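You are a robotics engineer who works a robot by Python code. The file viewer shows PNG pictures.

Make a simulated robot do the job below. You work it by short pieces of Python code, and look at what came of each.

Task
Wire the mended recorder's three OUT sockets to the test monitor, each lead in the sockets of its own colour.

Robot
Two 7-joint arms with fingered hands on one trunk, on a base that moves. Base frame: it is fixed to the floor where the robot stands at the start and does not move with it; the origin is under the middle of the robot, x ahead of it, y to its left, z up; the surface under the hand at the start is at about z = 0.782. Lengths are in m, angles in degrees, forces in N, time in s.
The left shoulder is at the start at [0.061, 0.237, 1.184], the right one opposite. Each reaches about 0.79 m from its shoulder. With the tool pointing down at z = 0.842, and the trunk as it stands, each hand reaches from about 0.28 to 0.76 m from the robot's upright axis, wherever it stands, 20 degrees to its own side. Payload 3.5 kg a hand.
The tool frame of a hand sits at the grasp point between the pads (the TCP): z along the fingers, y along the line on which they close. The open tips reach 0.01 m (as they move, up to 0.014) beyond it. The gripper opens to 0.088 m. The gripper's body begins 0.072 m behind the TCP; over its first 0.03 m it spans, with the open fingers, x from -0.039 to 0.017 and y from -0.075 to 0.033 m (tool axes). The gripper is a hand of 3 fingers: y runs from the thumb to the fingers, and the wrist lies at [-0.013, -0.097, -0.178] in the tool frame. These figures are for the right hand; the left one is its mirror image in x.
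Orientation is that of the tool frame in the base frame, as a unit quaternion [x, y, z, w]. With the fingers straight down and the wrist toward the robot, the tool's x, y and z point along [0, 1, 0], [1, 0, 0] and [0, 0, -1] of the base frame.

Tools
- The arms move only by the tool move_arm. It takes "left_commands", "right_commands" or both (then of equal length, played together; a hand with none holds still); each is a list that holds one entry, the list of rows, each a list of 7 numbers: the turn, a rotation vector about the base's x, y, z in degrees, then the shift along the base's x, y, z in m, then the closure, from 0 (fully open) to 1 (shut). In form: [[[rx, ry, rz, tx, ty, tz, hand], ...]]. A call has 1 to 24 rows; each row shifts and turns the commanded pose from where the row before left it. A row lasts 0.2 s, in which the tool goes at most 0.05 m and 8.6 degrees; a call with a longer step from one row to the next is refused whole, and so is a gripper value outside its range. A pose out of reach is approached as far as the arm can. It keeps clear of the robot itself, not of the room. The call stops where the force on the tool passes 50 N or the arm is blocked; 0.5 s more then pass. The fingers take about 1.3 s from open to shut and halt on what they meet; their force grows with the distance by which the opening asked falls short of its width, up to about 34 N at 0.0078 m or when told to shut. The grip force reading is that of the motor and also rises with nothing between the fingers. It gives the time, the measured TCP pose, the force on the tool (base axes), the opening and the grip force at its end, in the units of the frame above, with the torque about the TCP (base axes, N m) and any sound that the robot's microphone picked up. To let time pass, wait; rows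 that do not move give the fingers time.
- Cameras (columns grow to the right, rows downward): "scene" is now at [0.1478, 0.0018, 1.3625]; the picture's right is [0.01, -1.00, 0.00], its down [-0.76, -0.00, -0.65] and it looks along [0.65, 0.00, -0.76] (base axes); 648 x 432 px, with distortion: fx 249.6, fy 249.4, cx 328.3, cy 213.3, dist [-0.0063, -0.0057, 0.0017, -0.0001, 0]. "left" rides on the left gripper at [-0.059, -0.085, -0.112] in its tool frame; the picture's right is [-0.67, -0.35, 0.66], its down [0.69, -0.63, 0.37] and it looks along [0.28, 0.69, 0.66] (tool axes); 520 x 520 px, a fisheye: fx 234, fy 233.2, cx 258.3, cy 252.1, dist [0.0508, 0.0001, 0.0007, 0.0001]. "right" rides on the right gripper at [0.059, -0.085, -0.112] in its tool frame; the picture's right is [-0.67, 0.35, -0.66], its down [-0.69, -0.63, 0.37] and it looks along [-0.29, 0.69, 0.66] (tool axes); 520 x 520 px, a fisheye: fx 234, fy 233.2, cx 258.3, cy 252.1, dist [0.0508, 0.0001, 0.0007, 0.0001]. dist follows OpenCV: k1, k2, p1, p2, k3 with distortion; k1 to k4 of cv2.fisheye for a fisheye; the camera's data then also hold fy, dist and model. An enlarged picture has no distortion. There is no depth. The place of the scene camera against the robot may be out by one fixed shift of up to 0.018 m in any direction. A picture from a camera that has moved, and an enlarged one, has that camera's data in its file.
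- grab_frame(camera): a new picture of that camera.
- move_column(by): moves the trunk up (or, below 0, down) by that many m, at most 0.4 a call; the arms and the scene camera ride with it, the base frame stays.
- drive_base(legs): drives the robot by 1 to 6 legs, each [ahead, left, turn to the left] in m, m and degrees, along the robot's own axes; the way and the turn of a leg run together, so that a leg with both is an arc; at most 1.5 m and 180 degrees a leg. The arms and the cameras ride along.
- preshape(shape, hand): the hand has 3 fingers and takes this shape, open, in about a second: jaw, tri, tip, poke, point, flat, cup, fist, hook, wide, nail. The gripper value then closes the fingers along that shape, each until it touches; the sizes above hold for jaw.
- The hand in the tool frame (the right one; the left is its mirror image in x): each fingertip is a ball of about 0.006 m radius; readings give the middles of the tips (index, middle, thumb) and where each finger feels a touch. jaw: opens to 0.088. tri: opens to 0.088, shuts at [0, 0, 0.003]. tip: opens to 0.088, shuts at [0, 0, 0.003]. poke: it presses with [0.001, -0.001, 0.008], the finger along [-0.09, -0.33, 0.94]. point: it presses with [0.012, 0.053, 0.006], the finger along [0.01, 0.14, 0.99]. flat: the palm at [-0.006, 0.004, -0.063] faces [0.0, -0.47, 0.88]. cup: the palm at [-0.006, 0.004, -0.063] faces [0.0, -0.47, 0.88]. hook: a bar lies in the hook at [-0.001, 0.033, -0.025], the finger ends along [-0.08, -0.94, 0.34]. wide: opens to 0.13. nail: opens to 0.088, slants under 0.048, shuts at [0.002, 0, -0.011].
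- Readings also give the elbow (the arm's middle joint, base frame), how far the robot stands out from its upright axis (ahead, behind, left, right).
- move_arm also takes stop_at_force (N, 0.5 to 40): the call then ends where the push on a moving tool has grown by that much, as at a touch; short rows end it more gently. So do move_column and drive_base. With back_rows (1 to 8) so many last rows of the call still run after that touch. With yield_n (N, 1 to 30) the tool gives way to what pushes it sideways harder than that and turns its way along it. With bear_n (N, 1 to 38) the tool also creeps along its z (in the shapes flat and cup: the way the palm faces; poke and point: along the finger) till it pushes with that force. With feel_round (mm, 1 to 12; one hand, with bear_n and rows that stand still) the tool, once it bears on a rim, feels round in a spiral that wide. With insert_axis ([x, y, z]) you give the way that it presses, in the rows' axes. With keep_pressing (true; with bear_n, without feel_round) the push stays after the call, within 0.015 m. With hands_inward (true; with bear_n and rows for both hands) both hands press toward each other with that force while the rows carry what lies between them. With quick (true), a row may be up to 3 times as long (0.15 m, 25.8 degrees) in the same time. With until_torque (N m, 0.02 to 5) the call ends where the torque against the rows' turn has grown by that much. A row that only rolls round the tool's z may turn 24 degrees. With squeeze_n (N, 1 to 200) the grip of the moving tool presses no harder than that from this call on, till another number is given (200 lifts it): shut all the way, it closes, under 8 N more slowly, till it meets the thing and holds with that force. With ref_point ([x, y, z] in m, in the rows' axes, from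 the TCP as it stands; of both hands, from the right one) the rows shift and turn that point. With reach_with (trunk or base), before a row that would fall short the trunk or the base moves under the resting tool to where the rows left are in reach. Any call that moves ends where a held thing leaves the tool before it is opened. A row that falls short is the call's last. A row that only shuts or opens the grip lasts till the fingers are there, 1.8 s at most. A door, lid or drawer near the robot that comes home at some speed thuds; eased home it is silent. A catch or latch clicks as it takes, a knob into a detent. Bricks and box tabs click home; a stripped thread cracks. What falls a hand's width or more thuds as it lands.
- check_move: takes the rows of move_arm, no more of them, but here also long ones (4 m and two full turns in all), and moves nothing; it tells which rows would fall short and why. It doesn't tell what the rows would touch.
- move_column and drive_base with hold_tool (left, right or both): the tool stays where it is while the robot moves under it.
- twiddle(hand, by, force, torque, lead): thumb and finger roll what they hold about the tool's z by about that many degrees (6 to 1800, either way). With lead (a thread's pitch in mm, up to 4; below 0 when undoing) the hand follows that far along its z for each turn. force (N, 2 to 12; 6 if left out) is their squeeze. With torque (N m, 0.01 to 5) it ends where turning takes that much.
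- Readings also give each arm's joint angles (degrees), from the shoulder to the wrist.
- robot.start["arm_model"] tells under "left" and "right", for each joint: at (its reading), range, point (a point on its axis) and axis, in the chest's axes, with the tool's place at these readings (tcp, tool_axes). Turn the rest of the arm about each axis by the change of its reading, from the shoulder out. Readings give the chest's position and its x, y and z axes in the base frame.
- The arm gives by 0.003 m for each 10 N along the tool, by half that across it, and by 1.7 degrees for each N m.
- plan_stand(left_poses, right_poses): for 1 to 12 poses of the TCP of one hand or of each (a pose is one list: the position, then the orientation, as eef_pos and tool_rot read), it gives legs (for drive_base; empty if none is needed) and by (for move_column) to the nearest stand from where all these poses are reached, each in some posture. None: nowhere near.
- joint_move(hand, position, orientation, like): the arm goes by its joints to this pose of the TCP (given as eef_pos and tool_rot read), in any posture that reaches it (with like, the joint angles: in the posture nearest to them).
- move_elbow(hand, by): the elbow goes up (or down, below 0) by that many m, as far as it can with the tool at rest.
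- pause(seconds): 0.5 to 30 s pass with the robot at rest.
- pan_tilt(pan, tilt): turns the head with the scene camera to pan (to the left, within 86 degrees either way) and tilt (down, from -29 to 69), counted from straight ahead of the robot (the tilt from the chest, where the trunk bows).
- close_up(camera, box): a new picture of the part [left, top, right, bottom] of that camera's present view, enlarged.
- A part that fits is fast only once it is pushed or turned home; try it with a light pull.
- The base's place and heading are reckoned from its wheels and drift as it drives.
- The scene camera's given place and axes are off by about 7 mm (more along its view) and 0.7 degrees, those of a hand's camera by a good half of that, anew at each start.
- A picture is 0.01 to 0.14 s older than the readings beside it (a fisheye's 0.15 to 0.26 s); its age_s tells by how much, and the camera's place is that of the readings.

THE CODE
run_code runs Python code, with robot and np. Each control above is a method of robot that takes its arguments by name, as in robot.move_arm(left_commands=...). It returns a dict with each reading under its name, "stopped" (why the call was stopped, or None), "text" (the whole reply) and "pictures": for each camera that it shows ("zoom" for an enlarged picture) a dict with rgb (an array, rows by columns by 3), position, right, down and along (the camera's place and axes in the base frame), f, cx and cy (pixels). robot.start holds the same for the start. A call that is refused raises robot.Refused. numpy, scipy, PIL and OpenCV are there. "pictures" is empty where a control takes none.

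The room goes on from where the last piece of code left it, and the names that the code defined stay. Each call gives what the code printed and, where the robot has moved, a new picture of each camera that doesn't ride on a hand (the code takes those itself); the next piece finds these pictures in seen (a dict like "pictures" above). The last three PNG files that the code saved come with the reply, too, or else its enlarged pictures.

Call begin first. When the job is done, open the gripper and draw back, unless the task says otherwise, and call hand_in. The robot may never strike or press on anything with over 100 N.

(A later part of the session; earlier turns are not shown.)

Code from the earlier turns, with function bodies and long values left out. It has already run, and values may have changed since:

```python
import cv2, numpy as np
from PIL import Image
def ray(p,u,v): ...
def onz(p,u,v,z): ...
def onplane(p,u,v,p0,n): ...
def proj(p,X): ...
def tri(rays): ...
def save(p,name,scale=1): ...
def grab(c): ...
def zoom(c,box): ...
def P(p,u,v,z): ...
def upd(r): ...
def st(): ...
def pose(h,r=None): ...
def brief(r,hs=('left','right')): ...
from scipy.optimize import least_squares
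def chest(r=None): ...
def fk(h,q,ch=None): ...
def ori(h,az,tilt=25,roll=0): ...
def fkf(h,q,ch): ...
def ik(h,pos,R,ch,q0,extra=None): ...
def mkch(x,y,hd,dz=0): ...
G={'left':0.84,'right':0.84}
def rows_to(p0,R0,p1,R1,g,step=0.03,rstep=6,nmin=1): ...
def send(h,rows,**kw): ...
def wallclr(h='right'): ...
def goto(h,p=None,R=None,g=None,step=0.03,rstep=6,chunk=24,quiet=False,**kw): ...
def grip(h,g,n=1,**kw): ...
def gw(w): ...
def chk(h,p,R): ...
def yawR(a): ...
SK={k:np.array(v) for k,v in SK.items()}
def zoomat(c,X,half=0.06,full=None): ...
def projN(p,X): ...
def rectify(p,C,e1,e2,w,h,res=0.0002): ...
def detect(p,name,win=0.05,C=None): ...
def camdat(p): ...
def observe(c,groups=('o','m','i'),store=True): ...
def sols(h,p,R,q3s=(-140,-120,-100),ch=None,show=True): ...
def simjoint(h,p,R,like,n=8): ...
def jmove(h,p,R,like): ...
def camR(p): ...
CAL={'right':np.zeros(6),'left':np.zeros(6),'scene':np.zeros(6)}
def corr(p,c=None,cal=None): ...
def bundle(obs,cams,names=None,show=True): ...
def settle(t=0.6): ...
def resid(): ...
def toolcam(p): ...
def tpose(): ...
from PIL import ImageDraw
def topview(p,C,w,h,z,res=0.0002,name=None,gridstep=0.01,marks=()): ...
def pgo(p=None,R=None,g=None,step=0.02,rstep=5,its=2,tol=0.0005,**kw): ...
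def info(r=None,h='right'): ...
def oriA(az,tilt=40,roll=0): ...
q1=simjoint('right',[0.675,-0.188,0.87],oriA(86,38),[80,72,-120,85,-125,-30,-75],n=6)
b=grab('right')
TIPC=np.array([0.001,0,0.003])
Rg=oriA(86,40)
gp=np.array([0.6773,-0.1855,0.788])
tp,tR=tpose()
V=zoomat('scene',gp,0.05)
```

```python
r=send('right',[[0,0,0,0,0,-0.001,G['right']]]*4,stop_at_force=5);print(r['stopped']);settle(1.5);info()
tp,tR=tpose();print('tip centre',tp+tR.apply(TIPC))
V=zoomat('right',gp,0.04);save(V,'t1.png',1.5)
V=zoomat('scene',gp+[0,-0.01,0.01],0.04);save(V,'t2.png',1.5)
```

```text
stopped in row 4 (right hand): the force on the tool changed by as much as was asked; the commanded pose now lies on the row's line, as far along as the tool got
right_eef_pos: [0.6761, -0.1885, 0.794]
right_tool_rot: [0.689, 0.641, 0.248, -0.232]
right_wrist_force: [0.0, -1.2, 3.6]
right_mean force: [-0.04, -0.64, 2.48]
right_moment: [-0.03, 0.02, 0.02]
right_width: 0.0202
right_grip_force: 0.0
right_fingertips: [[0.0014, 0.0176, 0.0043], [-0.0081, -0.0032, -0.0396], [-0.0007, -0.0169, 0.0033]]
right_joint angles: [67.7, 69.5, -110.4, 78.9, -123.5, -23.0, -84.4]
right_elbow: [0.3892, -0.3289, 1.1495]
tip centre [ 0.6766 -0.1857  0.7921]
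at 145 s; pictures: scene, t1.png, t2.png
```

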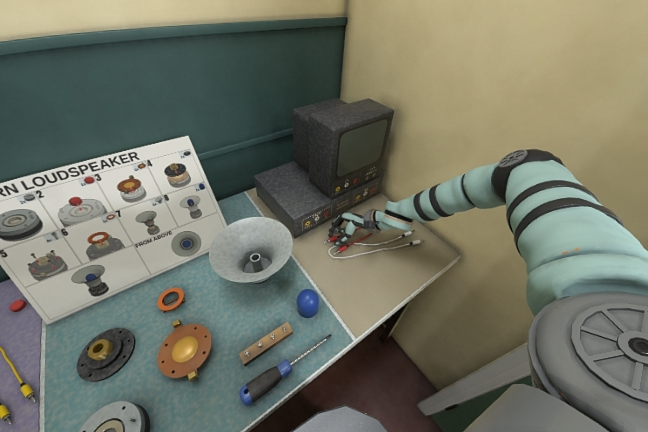

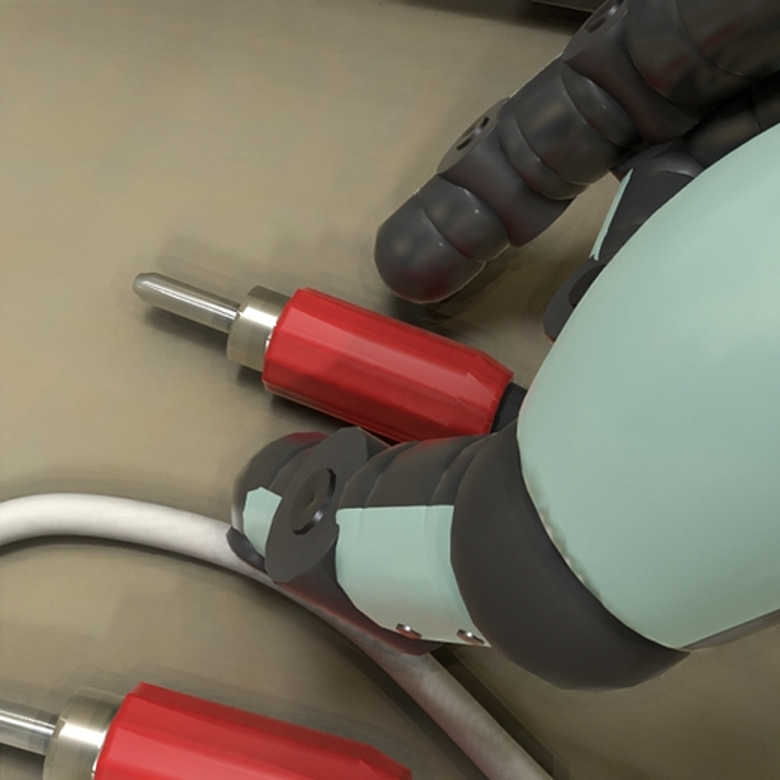

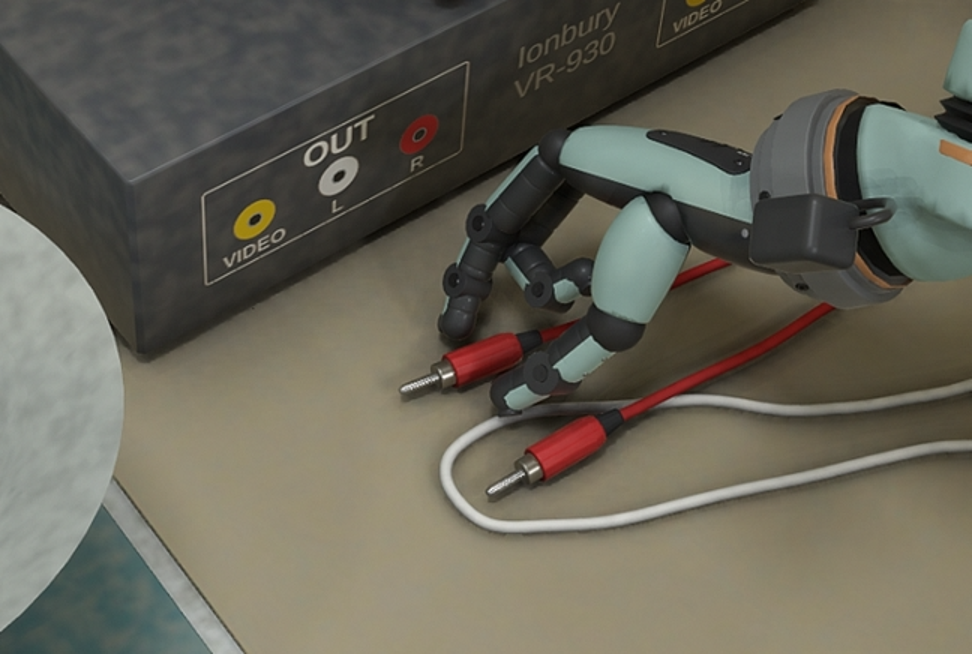

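```python
def overlay(V,pts,name,scale=1.5,rad=0.006,lines=()):
    q=corr(V);I=Image.fromarray(V['rgb']).resize((int(V['rgb'].shape[1]*scale),int(V['rgb'].shape[0]*scale)),Image.BICUBIC);d=ImageDraw.Draw(I)
    for X in pts:
        u,v=(projN(q,X)[0]+0.5)*scale;r_=q['f']*rad/((np.array(X)-q['position'])@q['along'])*scale
        d.ellipse([u-r_,v-r_,u+r_,v+r_],outline=(0,255,0));d.ellipse([u-1,v-1,u+1,v+1],outline=(0,255,0))
    for A_,B_ in lines:
        d.line([tuple((projN(q,A_)[0]+0.5)*scale),tuple((projN(q,B_)[0]+0.5)*scale)],fill=(0,255,255))
    I.save(name)
def scenecal(groups=('o','m','i')):
    o=observe('scene',groups,False)
    def f(x):
        e=[]
        for c,nm,p,d in o:
            oo,dd=ray(corr(p,'scene',x),*d);v=SK[nm]-oo;e.append((v-dd*(v@dd))/0.0003)
        return np.r_[np.concatenate(e),(x[:3]-SC0[:3])/0.008,(x[3:]-SC0[3:])/0.01]
    s=least_squares(f,CAL['scene'],x_scale=0.001);CAL['scene']=s.x;print('scene cal',s.x[:3]*1000,np.degrees(s.x[3:]),'res',np.abs(s.fun[:-6]).max()*0.3)
SC0=np.zeros(6)
scenecal()
tips=[tp+tR.apply(t) for t in st()['right_fingertips']];print(np.array(tips))
V=zoomat('right',gp,0.04);overlay(V,tips,'t1.png')
V=zoomat('scene',gp+[0,-0.01,0.01],0.04);overlay(V,tips,'t2.png',lines=[(gp+[0.0019,0.028,0],gp-[0.0017,0.024,0])])
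```

```text
scene ['oy', 'ow', 'orr', 'my', 'mw', 'mr', 'iy', 'iw', 'ir']
scene cal [-7.5034  2.1741  6.6571] [0.2537 0.1739 0.6068] res 0.18620638571587023
[[ 0.6942 -0.1859  0.7913]
 [ 0.671  -0.2197  0.819 ]
 [ 0.6597 -0.1856  0.7908]]
at 145 s; pictures: t1.png, t2.png
```

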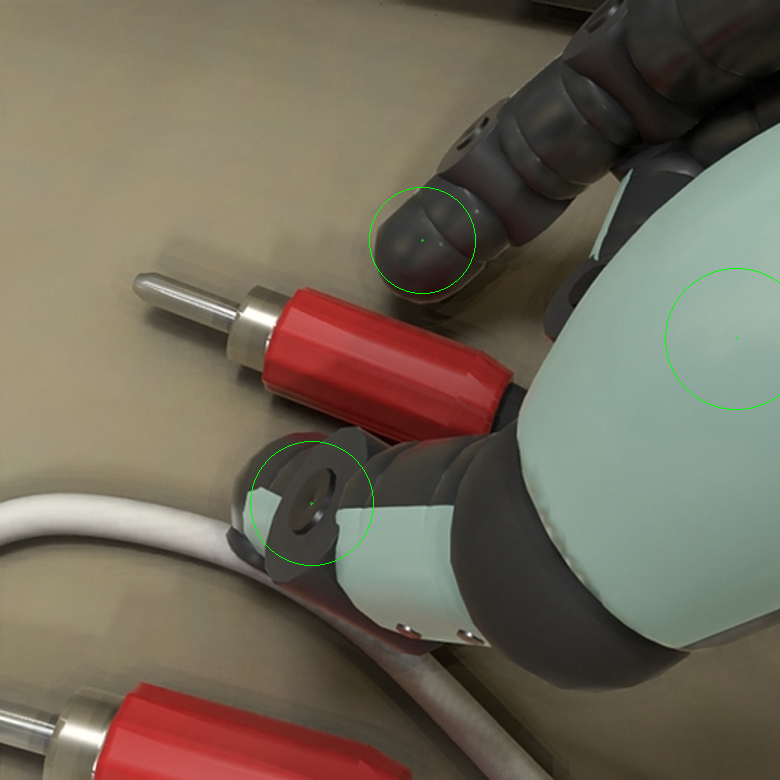

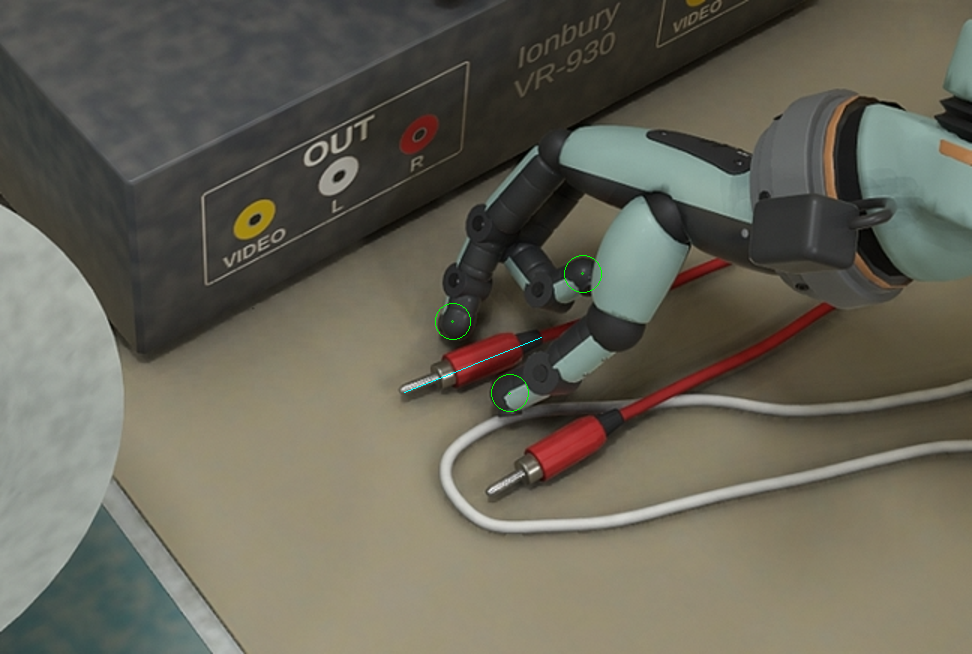

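```python
send('right',[[0,0,0,0.0015,0,0.003,gw(0.017)],[0,0,0,0,0,0,gw(0.017)]]);settle()
tp,tR=tpose();print('tip centre',tp+tR.apply(TIPC),st()['right_width'])
r=send('right',[[0,0,0,0,0,-0.001,G['right']]]*9,stop_at_force=4);print(r['stopped']);settle(1.0);info()
tp,tR=tpose();print('tip centre',tp+tR.apply(TIPC))
V=zoomat('right',gp,0.04);save(V,'t1.png',1.5)
V=zoomat('scene',gp+[0,-0.01,0.01],0.04);save(V,'t2.png',1.5)
```

```text
tip centre [ 0.6779 -0.1858  0.7945] 0.0151
stopped in row 8 (right hand): the force on the tool changed by as much as was asked; the commanded pose now lies on the row's line, as far along as the tool got
right_eef_pos: [0.6774, -0.1883, 0.7921]
right_tool_rot: [0.688, 0.641, 0.249, -0.231]
right_wrist_force: [-0.9, -0.4, 1.4]
right_mean force: [0.17, -0.22, 0.62]
right_moment: [0.02, 0.01, 0.0]
right_width: 0.0141
right_grip_force: 2.4
right_fingertips: [[0.0002, 0.0087, 0.002], [-0.0072, -0.0019, -0.0458], [-0.0002, -0.0106, 0.0016]]
right_touch: [[0.0003, 0.005, 0.0033], -, [-0.0017, -0.0058, 0.0029]]
right_joint angles: [67.5, 69.1, -110.3, 78.2, -123.5, -23.2, -84.2]
right_elbow: [0.3899, -0.3282, 1.1478]
tip centre [ 0.6779 -0.1866  0.7916]
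at 149 s; pictures: scene, t1.png, t2.png
```

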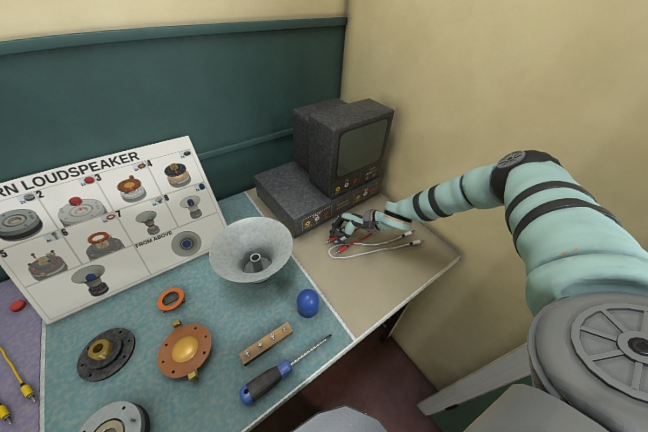

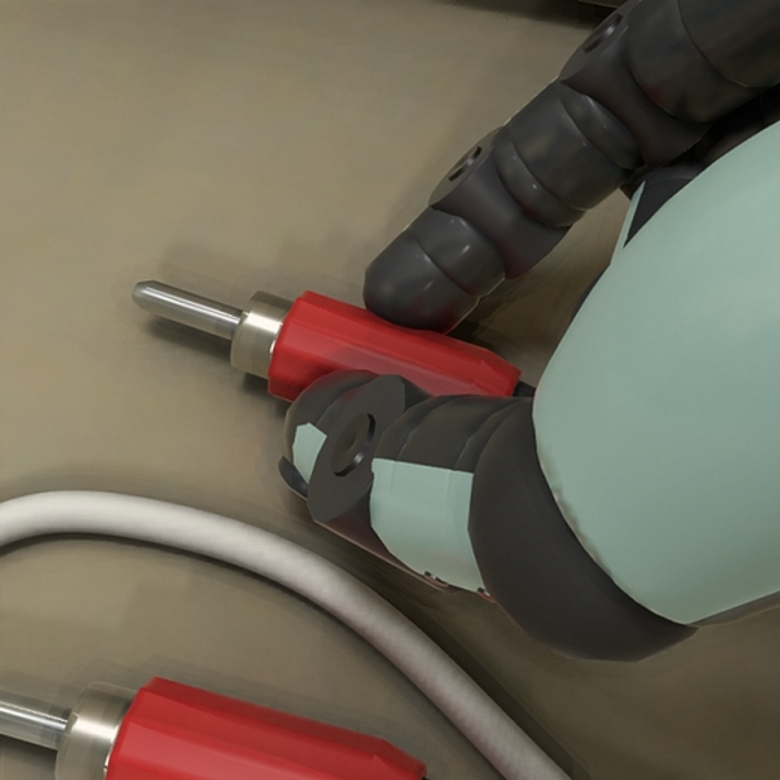

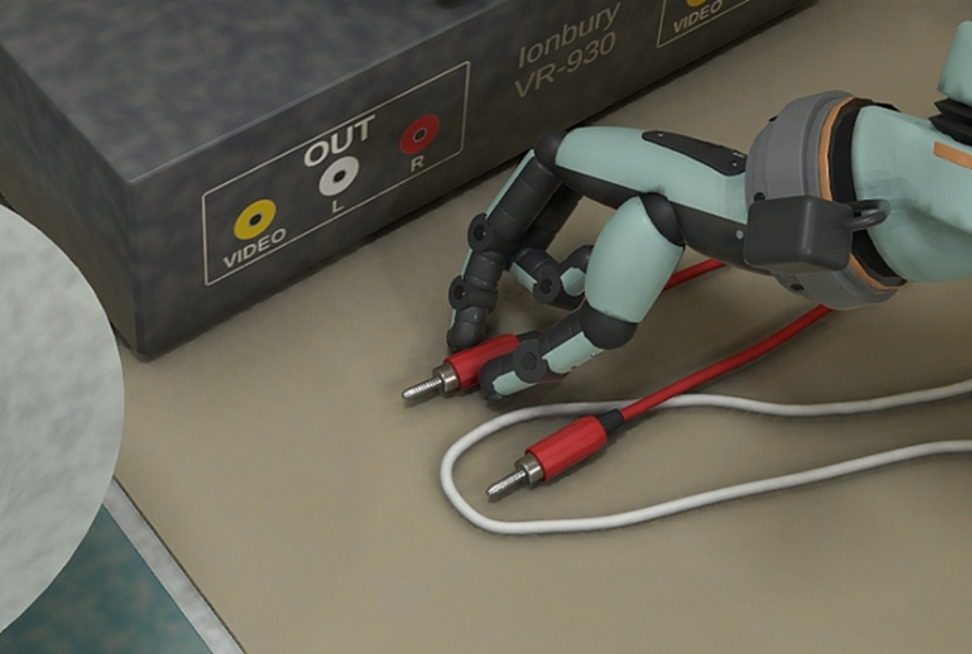

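```python
send('right',[[0,0,0,0.003,0,0,G['right']]]*3);settle()
grip('right',gw(0.026));settle()
V=zoomat('right',gp+[0.009,0,0],0.04);topview(V,[0.68,-0.19],0.08,0.06,0.788,res=0.0001,name='t2.png')
r=send('right',[[0,0,0,0,0,-0.001,G['right']]]*9,stop_at_force=4);print(r['stopped']);settle(1.0);info()
tp,tR=tpose();print('tip centre',tp+tR.apply(TIPC))
V=zoomat('right',gp+[0.009,0,0],0.04);save(V,'t1.png',1.5)
```

```text
stopped in row 4 (right hand): the force on the tool changed by as much as was asked; the commanded pose now lies on the row's line, as far along as the tool got
right_eef_pos: [0.6864, -0.1881, 0.7924]
right_tool_rot: [0.689, 0.641, 0.248, -0.232]
right_wrist_force: [-2.0, -0.1, 2.4]
right_mean force: [-1.3, -0.56, 3.86]
right_moment: [0.02, 0.07, 0.02]
right_width: 0.0258
right_grip_force: 0.0
right_fingertips: [[-0.0001, 0.0184, 0.003], [-0.0065, -0.0035, -0.0401], [0.0002, -0.0201, 0.0031]]
right_touch: [-, -, [-0.0053, -0.0221, 0.0101]]
right_joint angles: [68.7, 67.5, -111.8, 75.8, -124.2, -24.4, -81.3]
right_elbow: [0.3985, -0.3237, 1.1482]
tip centre [ 0.6869 -0.185   0.791 ]
at 155 s; pictures: scene, t2.png, t1.png
```

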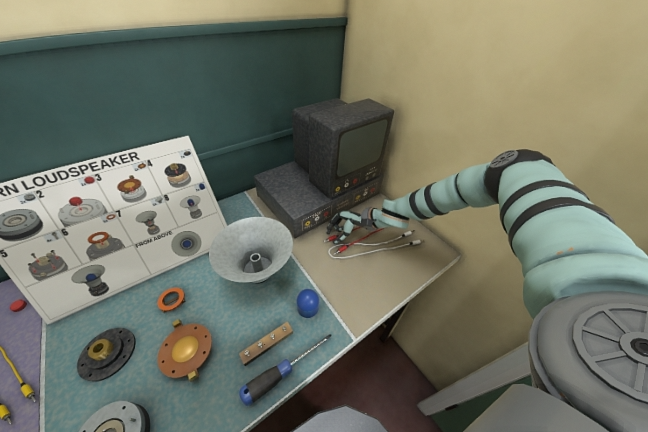

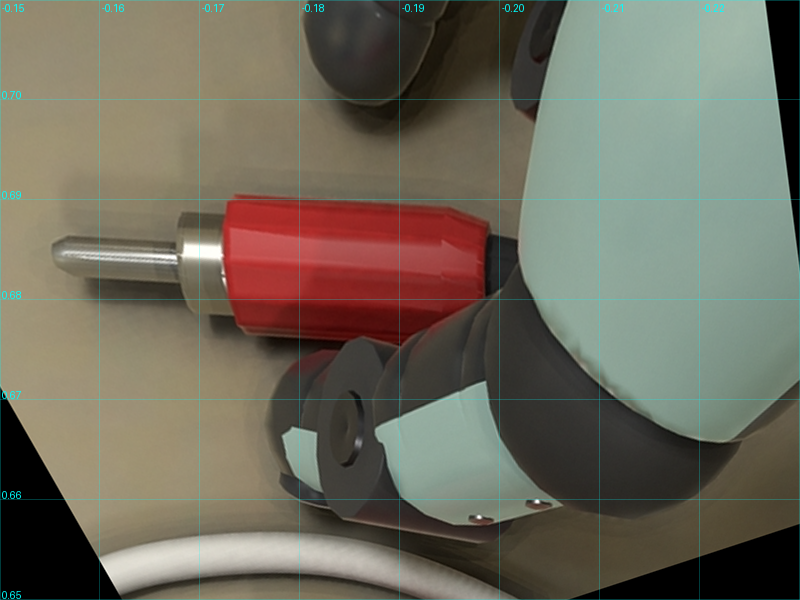

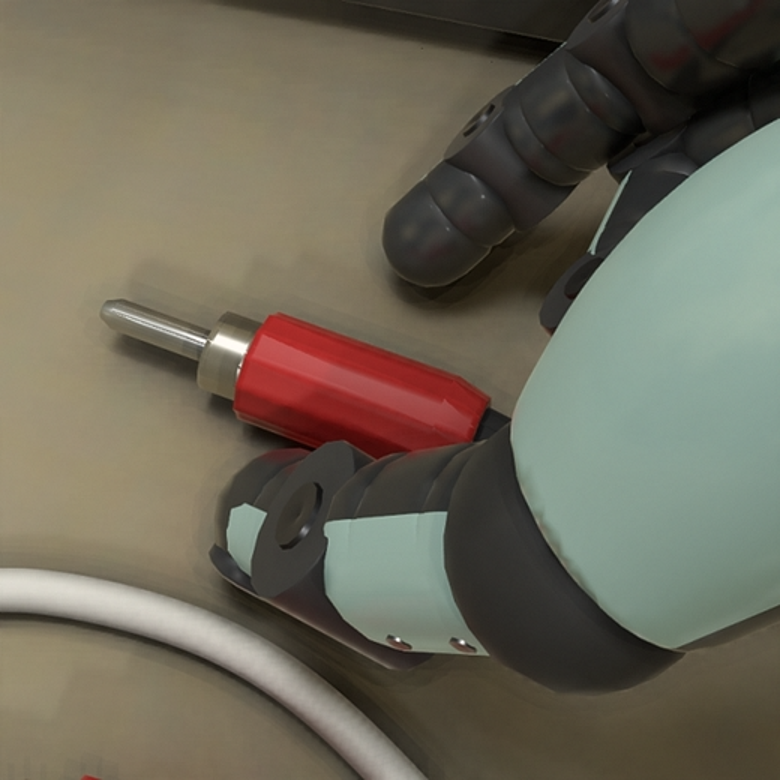

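```python
send('right',[[0,0,0,-0.003,0,0.0008,G['right']]]);settle();info()
r=grip('right',1.0,squeeze_n=10);info();settle();info()
V=zoomat('right',gp+[0.006,0,0],0.04);save(V,'t1.png',1.5)
send('right',[[0,0,0,0,0,0.005,1]]*3);settle();info()
V=zoomat('right',tpose()[0],0.04);save(V,'t2.png',1.5)
```

```text
right_eef_pos: [0.6824, -0.1881, 0.7926]
right_tool_rot: [0.688, 0.641, 0.249, -0.232]
right_wrist_force: [0.3, -0.5, -0.9]
right_mean force: [-0.12, 0.36, 0.15]
right_moment: [-0.03, -0.02, 0.0]
right_width: 0.0267
right_grip_force: 0.0
right_fingertips: [[-0.0001, 0.0184, 0.003], [-0.0065, -0.0035, -0.0401], [0.0002, -0.0191, 0.0021]]
right_joint angles: [68.2, 68.1, -111.1, 76.8, -124.0, -23.8, -82.5]
right_elbow: [0.3946, -0.3268, 1.1476]
right_eef_pos: [0.6824, -0.188, 0.7931]
right_tool_rot: [0.688, 0.641, 0.249, -0.232]
right_wrist_force: [0.5, 0.1, 1.4]
right_mean force: [0.21, 0.05, 0.73]
right_moment: [-0.01, 0.03, -0.03]
right_width: 0.0064
right_grip_force: 4.0
right_fingertips: [[0.0015, 0.009, 0.0032], [-0.0075, -0.0033, -0.045], [-0.0003, -0.0104, 0.0017]]
right_touch: [[-0.0015, 0.0059, 0.0053], -, [0.0002, -0.0047, 0.0031]]
right_joint angles: [68.3, 68.2, -111.1, 76.8, -124.0, -23.8, -82.5]
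right_elbow: [0.3946, -0.3268, 1.1476]
right_eef_pos: [0.6825, -0.188, 0.793]
right_tool_rot: [0.688, 0.641, 0.249, -0.232]
right_wrist_force: [0.6, 1.6, 0.3]
right_mean force: [0.78, 0.66, 0.75]
right_moment: [0.01, -0.02, 0.04]
right_width: 0.0079
right_grip_force: 5.1
right_fingertips: [[0.0015, 0.009, 0.0032], [-0.0068, -0.0019, -0.0473], [-0.0003, -0.0104, 0.0017]]
right_touch: [[-0.0015, 0.0063, 0.0045], -, [-0.0005, -0.0046, 0.0028]]
right_joint angles: [68.2, 68.2, -111.1, 76.8, -124.0, -23.8, -82.5]
right_elbow: [0.3946, -0.3268, 1.1476]
right_eef_pos: [0.6835, -0.1878, 0.8089]
right_tool_rot: [0.688, 0.641, 0.248, -0.232]
right_wrist_force: [0.5, 0.3, -1.1]
right_mean force: [0.34, 0.01, -0.38]
right_moment: [0.01, 0.0, -0.01]
right_width: 0.008
right_grip_force: 4.8
right_fingertips: [[0.0006, 0.008, 0.0033], [-0.0068, -0.0019, -0.0473], [-0.0003, -0.0104, 0.0017]]
right_touch: [[-0.0014, 0.0049, 0.0035], -, [-0.0009, -0.005, 0.0032]]
right_joint angles: [70.5, 70.1, -112.1, 79.4, -124.8, -22.7, -81.8]
right_elbow: [0.3936, -0.3266, 1.1588]
at 160 s; pictures: scene, t1.png, t2.png
```

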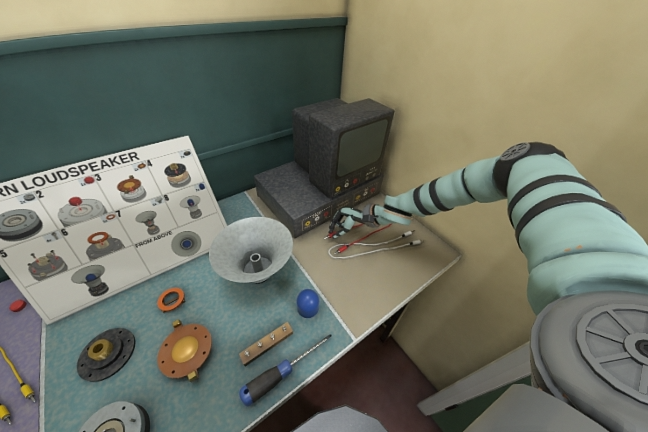

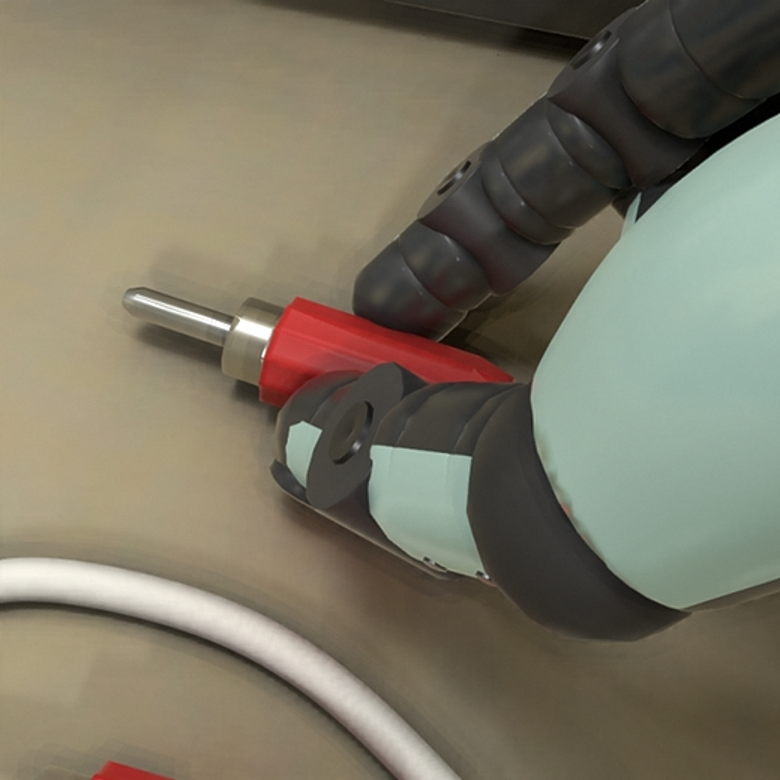

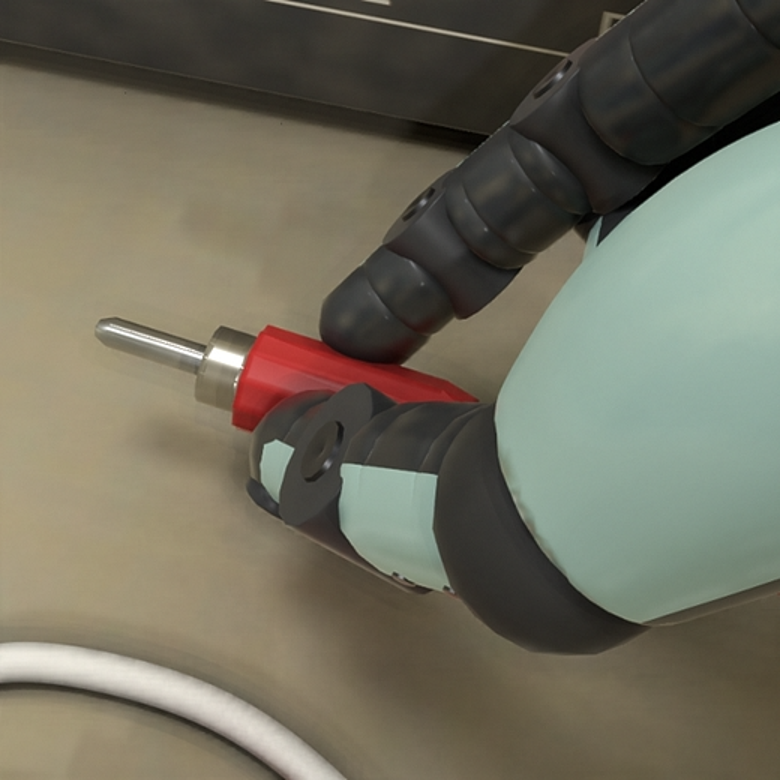

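```python
HB=[150,215,290,355]
def handzoom(box=None):
    z=zoom('right',box or HB);z['cam']='right';z['tool']=pose('right');return z
a0=handzoom()
settle(5);a1=handzoom();info()
grip('right',1.0,squeeze_n=25);settle(2);info();a2=handzoom()
settle(5);info();a3=handzoom()
save(np.vstack([np.hstack([a0['rgb'],a1['rgb']]),np.hstack([a2['rgb'],a3['rgb']])]),'t1.png')
```

```text
right_eef_pos: [0.6835, -0.1877, 0.8088]
right_tool_rot: [0.688, 0.641, 0.248, -0.232]
right_wrist_force: [0.3, 1.0, 0.0]
right_mean force: [0.03, -0.03, 0.0]
right_moment: [-0.02, 0.0, 0.0]
right_width: 0.0077
right_grip_force: 4.6
right_fingertips: [[0.0006, 0.008, 0.0033], [-0.0068, -0.0019, -0.0473], [-0.0003, -0.0104, 0.0017]]
right_touch: [[-0.0007, 0.0049, 0.0041], -, [0.0001, -0.0054, 0.0027]]
right_joint angles: [70.5, 70.1, -112.1, 79.4, -124.8, -22.7, -81.8]
right_elbow: [0.3913, -0.3302, 1.1592]
right_eef_pos: [0.6835, -0.1877, 0.8088]
right_tool_rot: [0.688, 0.641, 0.248, -0.232]
right_wrist_force: [0.7, -0.4, -0.6]
right_mean force: [-0.14, 0.12, -0.16]
right_moment: [0.0, -0.04, 0.03]
right_width: 0.0
right_grip_force: 10.0
right_fingertips: [[0.0008, 0.0051, 0.0042], [-0.0079, -0.0029, -0.0406], [0.0001, -0.0064, 0.002]]
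right_joint angles: [70.5, 70.1, -112.1, 79.4, -124.8, -22.7, -81.8]
right_elbow: [0.3944, -0.3293, 1.1623]
right_eef_pos: [0.6835, -0.1877, 0.8088]
right_tool_rot: [0.688, 0.641, 0.248, -0.232]
right_wrist_force: [-0.2, -0.8, 0.0]
right_mean force: [0.04, 0.0, 0.0]
right_moment: [-0.02, 0.03, 0.04]
right_width: 0.0
right_grip_force: 24.9
right_fingertips: [[0.0056, -0.0196, -0.0078], [-0.0084, 0.0025, -0.0426], [-0.0019, 0.0145, -0.0072]]
right_joint angles: [70.5, 70.1, -112.1, 79.4, -124.8, -22.7, -81.8]
right_elbow: [0.3944, -0.3293, 1.1623]
at 172 s; pictures: scene, t1.png
```

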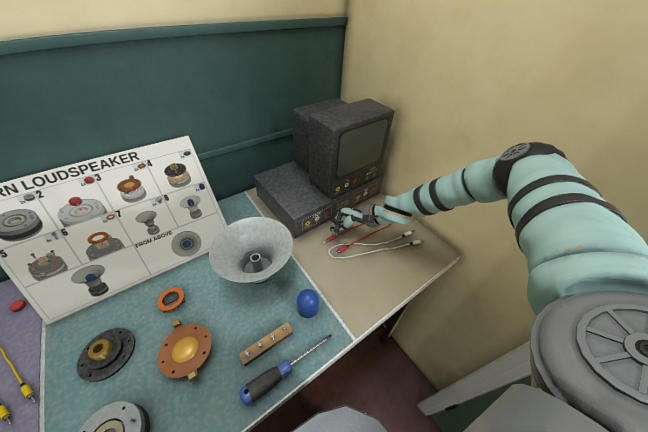

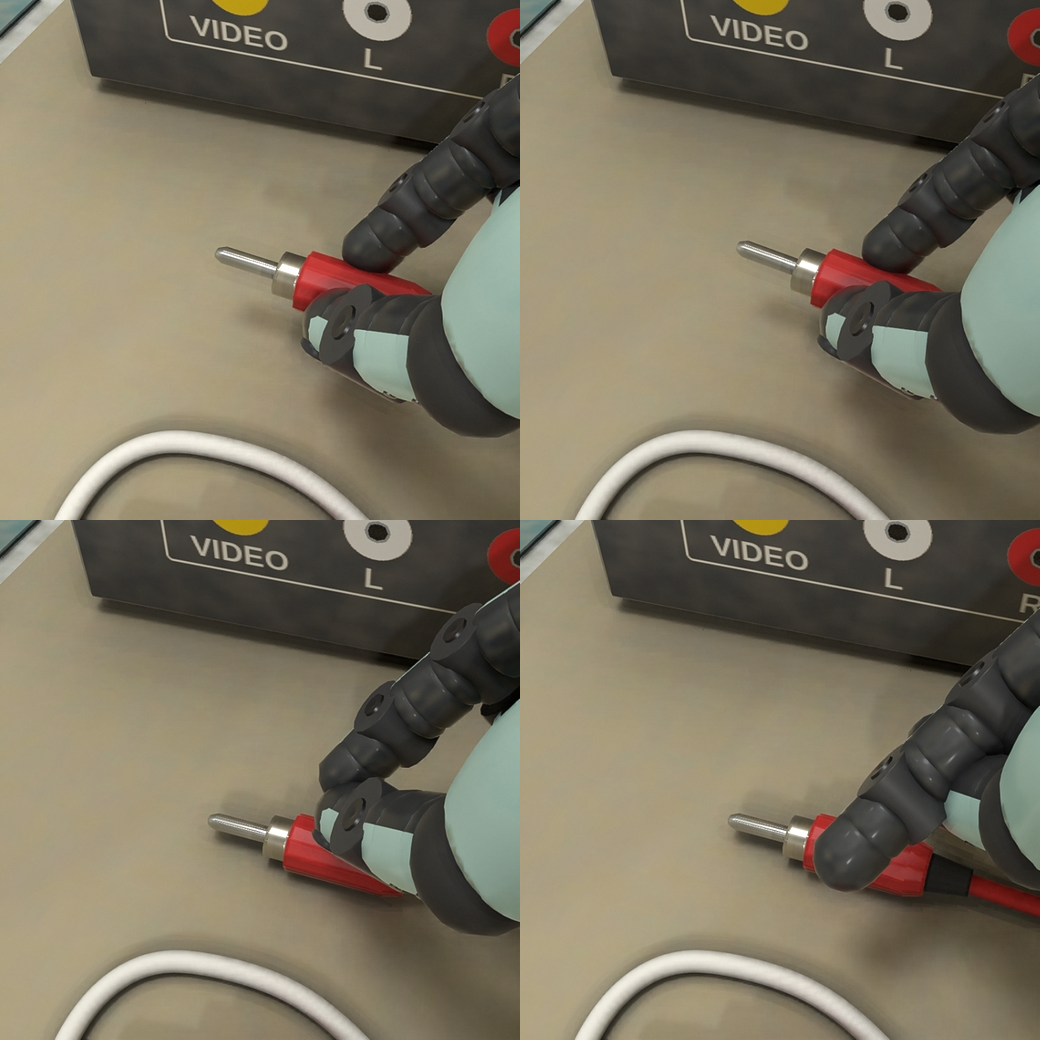

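```python
send('right',[[0,0,0,0,0,0.01,gw(0.03)]]*2,squeeze_n=5);grip('right',gw(0.03),2);settle();info()
goto('right',[0.68,-0.188,0.86],None)
r=upd(robot.preshape(shape='nail',hand='right'));G['right']=0
grip('right',gw(0.024));settle();info()
V=zoomat('right',[0.683,-0.185,0.788],0.05);topview(V,[0.675,-0.19],0.10,0.08,0.788,res=0.000125,name='t1.png')
V=zoomat('scene',tpose()[0]+[0,-0.01,0.02],0.04);save(V,'t2.png',1.5)
for t in (0,15,25,35):
    print(t);sols('right',[0.683,-0.185,0.78],oriA(86,t),q3s=(-125,-105))
```

```text
right_eef_pos: [0.6838, -0.1885, 0.828]
right_tool_rot: [0.688, 0.641, 0.248, -0.232]
right_wrist_force: [-0.2, 0.0, -0.1]
right_mean force: [-0.03, 0.14, -0.03]
right_moment: [0.02, -0.03, 0.01]
right_width: 0.0313
right_grip_force: 0.0
right_fingertips: [[-0.0001, 0.0211, 0.0027], [-0.0068, -0.0034, -0.0391], [0.0004, -0.0214, 0.002]]
right_joint angles: [73.8, 72.5, -113.7, 82.6, -126.1, -21.6, -80.3]
right_elbow: [0.39, -0.3318, 1.1757]
right at [ 0.6801 -0.1879  0.86  ] err [0.0001 0.0001 0.    ] 0.26 F [0.9, -0.2, -1.0] w 0.0313 g 0.0 elb [0.3823, -0.3395, 1.2019] q [79.6, 76.6, -116.7, 88.2, -128.4, -19.4, -78.0]
right_eef_pos: [0.6801, -0.1878, 0.8598]
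right_tool_rot: [0.688, 0.641, 0.249, -0.231]
right_wrist_force: [-0.3, 0.5, -0.7]
right_mean force: [-0.16, 0.01, 0.21]
right_moment: [0.02, -0.02, 0.0]
right_width: 0.0238
right_grip_force: 0.1
right_fingertips: [[0.0018, 0.0179, -0.0097], [-0.0069, -0.0036, -0.0399], [0.0012, -0.0187, -0.0119]]
right_joint angles: [79.6, 76.6, -116.8, 88.1, -128.4, -19.5, -77.9]
right_elbow: [0.3823, -0.3395, 1.2019]
0
     [  86   61 -125   93   29  -32  121] elb [ 0.444 -0.285  1.189]
     [  73   65 -105   93   38  -37  102] elb [ 0.415 -0.311  1.156]
     [  73   65 -105   93 -161   37  -98] elb [ 0.415 -0.311  1.156]
15
     [  83   64 -125   88   -8  -14  152] elb [ 0.429 -0.301  1.183]
     [  74   67 -110   88 -162   14  -76] elb [ 0.408 -0.318  1.161]
     [  84   64 -126   88  162   14  -31] elb [ 0.431 -0.298  1.185]
     [  70   68 -105   88   30  -15  104] elb [ 0.401 -0.323  1.154]
25
     [  80   65 -125   83   98   13   37] elb [ 0.423 -0.306  1.173]
     [  69   68 -106   84  -37   -3  170] elb [ 0.397 -0.325  1.149]
     [  80   65 -125   83  -75  -13 -137] elb [ 0.423 -0.306  1.173]
     [  66   69 -102   84 -162    1  -69] elb [ 0.39  -0.329  1.142]
     [  68   69 -105   84  133    2   -2] elb [ 0.395 -0.326  1.146]
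35
     [  76   64 -125   77   65   24   69] elb [ 0.421 -0.307  1.158]
     [  76   64 -125   77 -103  -24  -99] elb [ 0.421 -0.307  1.158]
     [  65   68 -105   78   40   15   88] elb [ 0.392 -0.326  1.134]
     [  65   68 -105   78 -132  -15  -84] elb [ 0.392 -0.326  1.134]
     [ 51  68 -81  78 162 -12 -30] elb [ 0.363 -0.337  1.102]
at 179 s; pictures: scene, t1.png, t2.png
```

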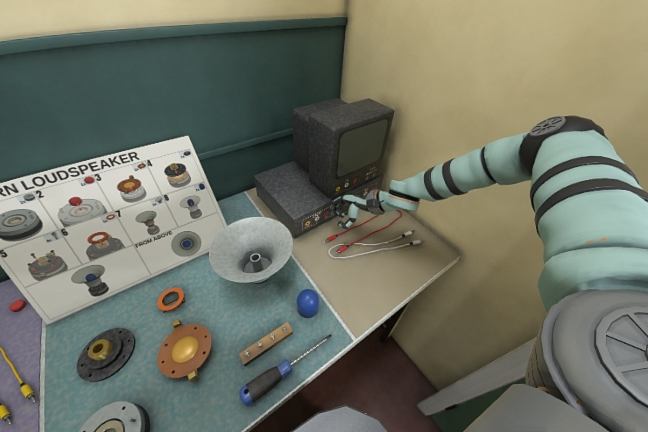

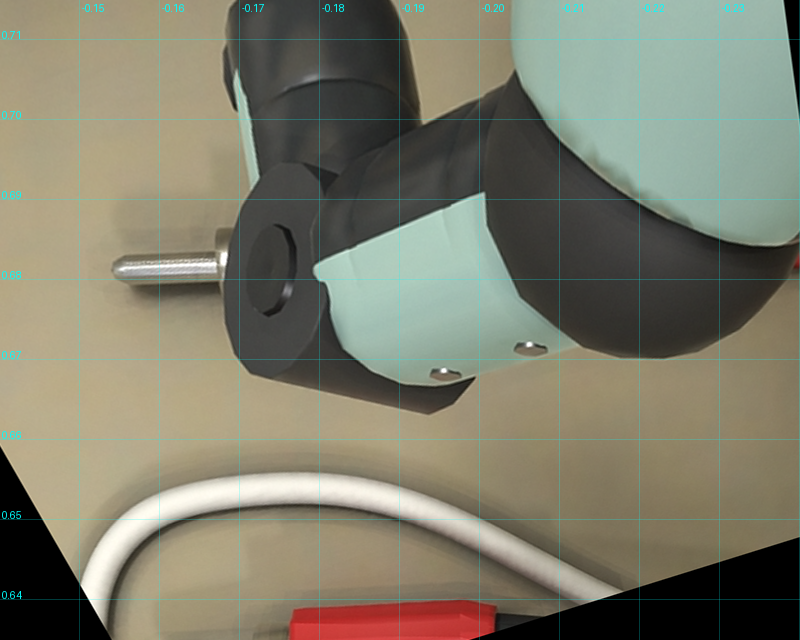

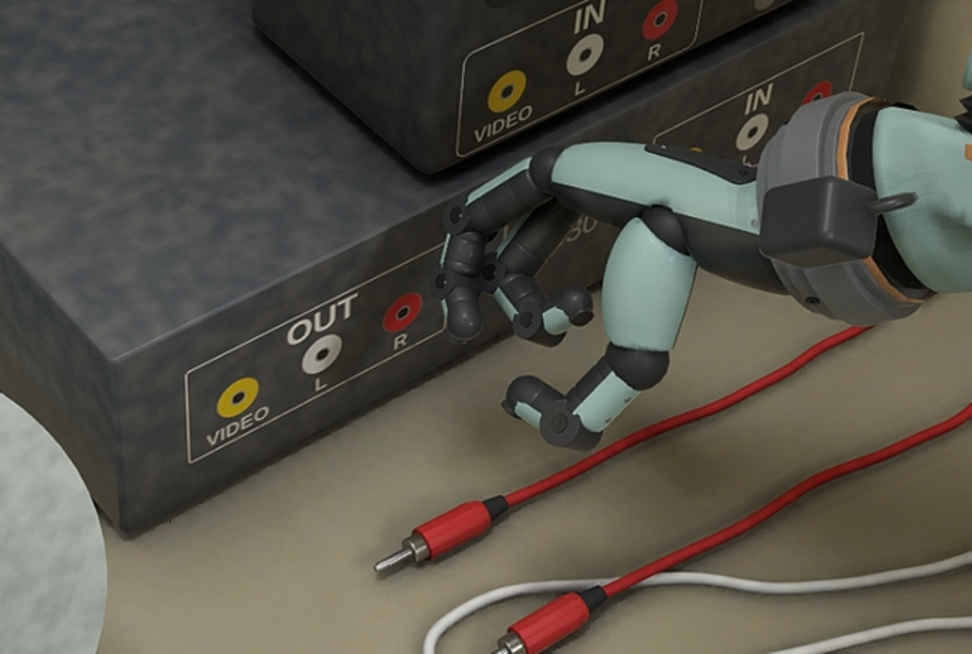

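```python
tp0,tR0=toolcam(a0)
c0=np.array([0.0,-0.001,0.003]);lines=[];pts=[]
for th in (25,40,55,90):
    d=np.array([-np.cos(np.radians(th)),0,np.sin(np.radians(th))])
    lines.append((tp0+tR0.apply(c0-d*0.022),tp0+tR0.apply(c0+d*0.03)));pts.append(tp0+tR0.apply(c0+d*0.03))
overlay(a0,pts,'t1.png',scale=2,rad=0.0018,lines=lines)
```

```text
at 179 s; pictures: t1.png
```

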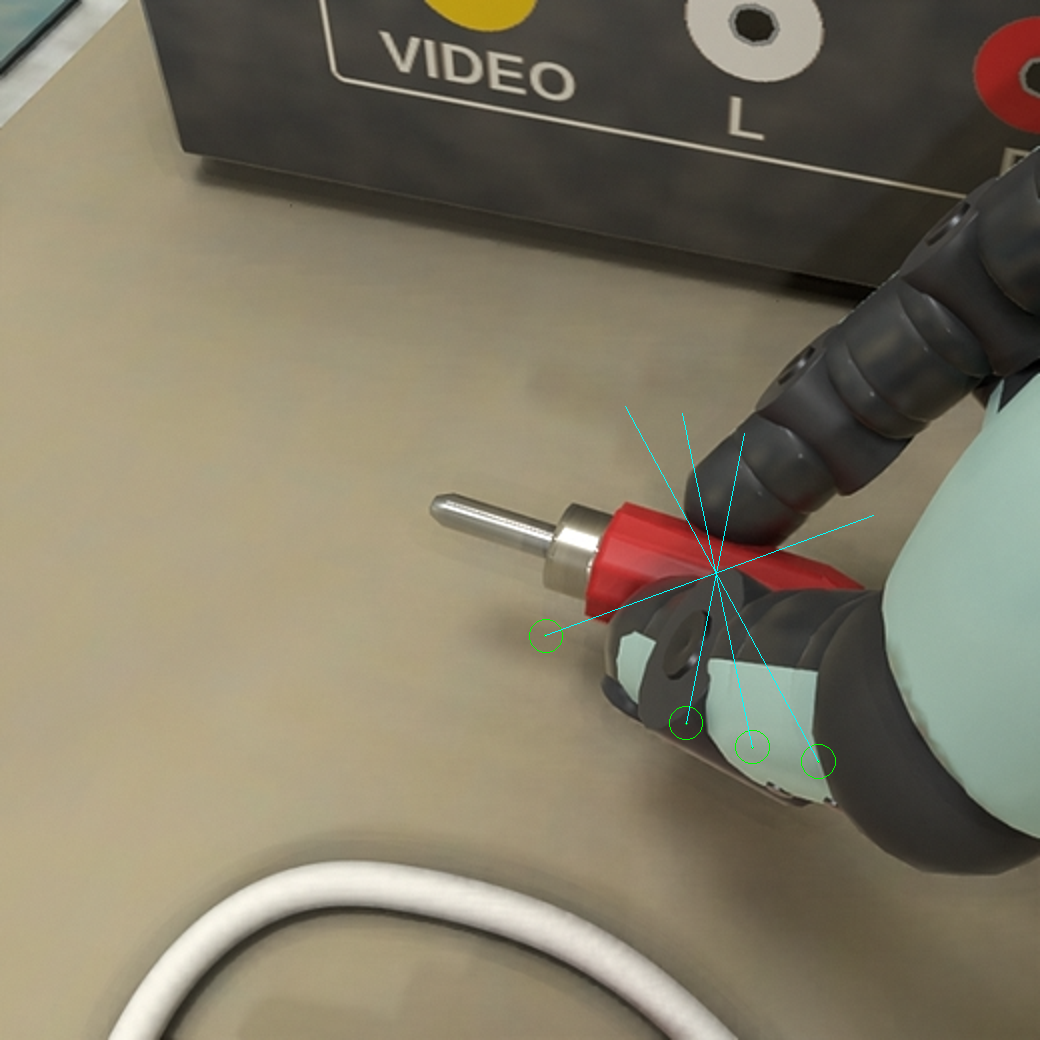

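```python
r=upd(robot.preshape(shape='tip',hand='right'));G['right']=0
grip('right',gw(0.027));settle()
Rg=oriA(91,38,5);gp=np.array([0.6818,-0.185,0.788])
pgo(gp+[0,0,0.012]-Rg.apply(TIPC),Rg)
V=zoomat('right',gp,0.05);topview(V,[0.675,-0.19],0.10,0.08,0.788,res=0.000125,name='t1.png')
r=send('right',[[0,0,0,0,0,-0.001,G['right']]]*16,stop_at_force=4);print(r['stopped']);settle(1.0);info()
def tipsw():
    tp,tR=tpose();return np.array([tp+tR.apply(t) for t in st()['right_fingertips']])
print(tipsw())
V=zoomat('right',gp,0.04);save(V,'t2.png',1.5)
```

```text
at [ 0.6816 -0.1874  0.8018] err mm [-0.4  0.2  0.1] 0.26 F [0.07, -0.08, -0.13] w 0.0263 g 0.0 elb [0.422, -0.3086, 1.1697] q [78.2, 65.2, -124.4, 74.1, -131.7, -29.2, -66.9]
stopped in row 11 (right hand): the force on the tool changed by as much as was asked; the commanded pose now lies on the row's line, as far along as the tool got
right_eef_pos: [0.6791, -0.1875, 0.7933]
right_tool_rot: [0.674, 0.662, 0.198, -0.26]
right_wrist_force: [0.4, 0.7, 2.9]
right_mean force: [0.45, 0.74, 3.01]
right_moment: [0.04, -0.05, 0.02]
right_width: 0.0278
right_grip_force: 0.0
right_fingertips: [[-0.0001, 0.0203, 0.0028], [-0.0071, -0.0031, -0.0401], [0.0004, -0.0206, 0.0035]]
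right_touch: [[-0.0045, 0.0202, 0.0091], -, -]
right_joint angles: [76.7, 64.5, -123.6, 72.9, -131.2, -29.7, -67.5]
right_elbow: [0.4206, -0.3068, 1.1612]
[[ 0.7003 -0.1874  0.79  ]
 [ 0.6801 -0.2196  0.8215]
 [ 0.6595 -0.1872  0.7933]]
at 189 s; pictures: scene, t1.png, t2.png
```

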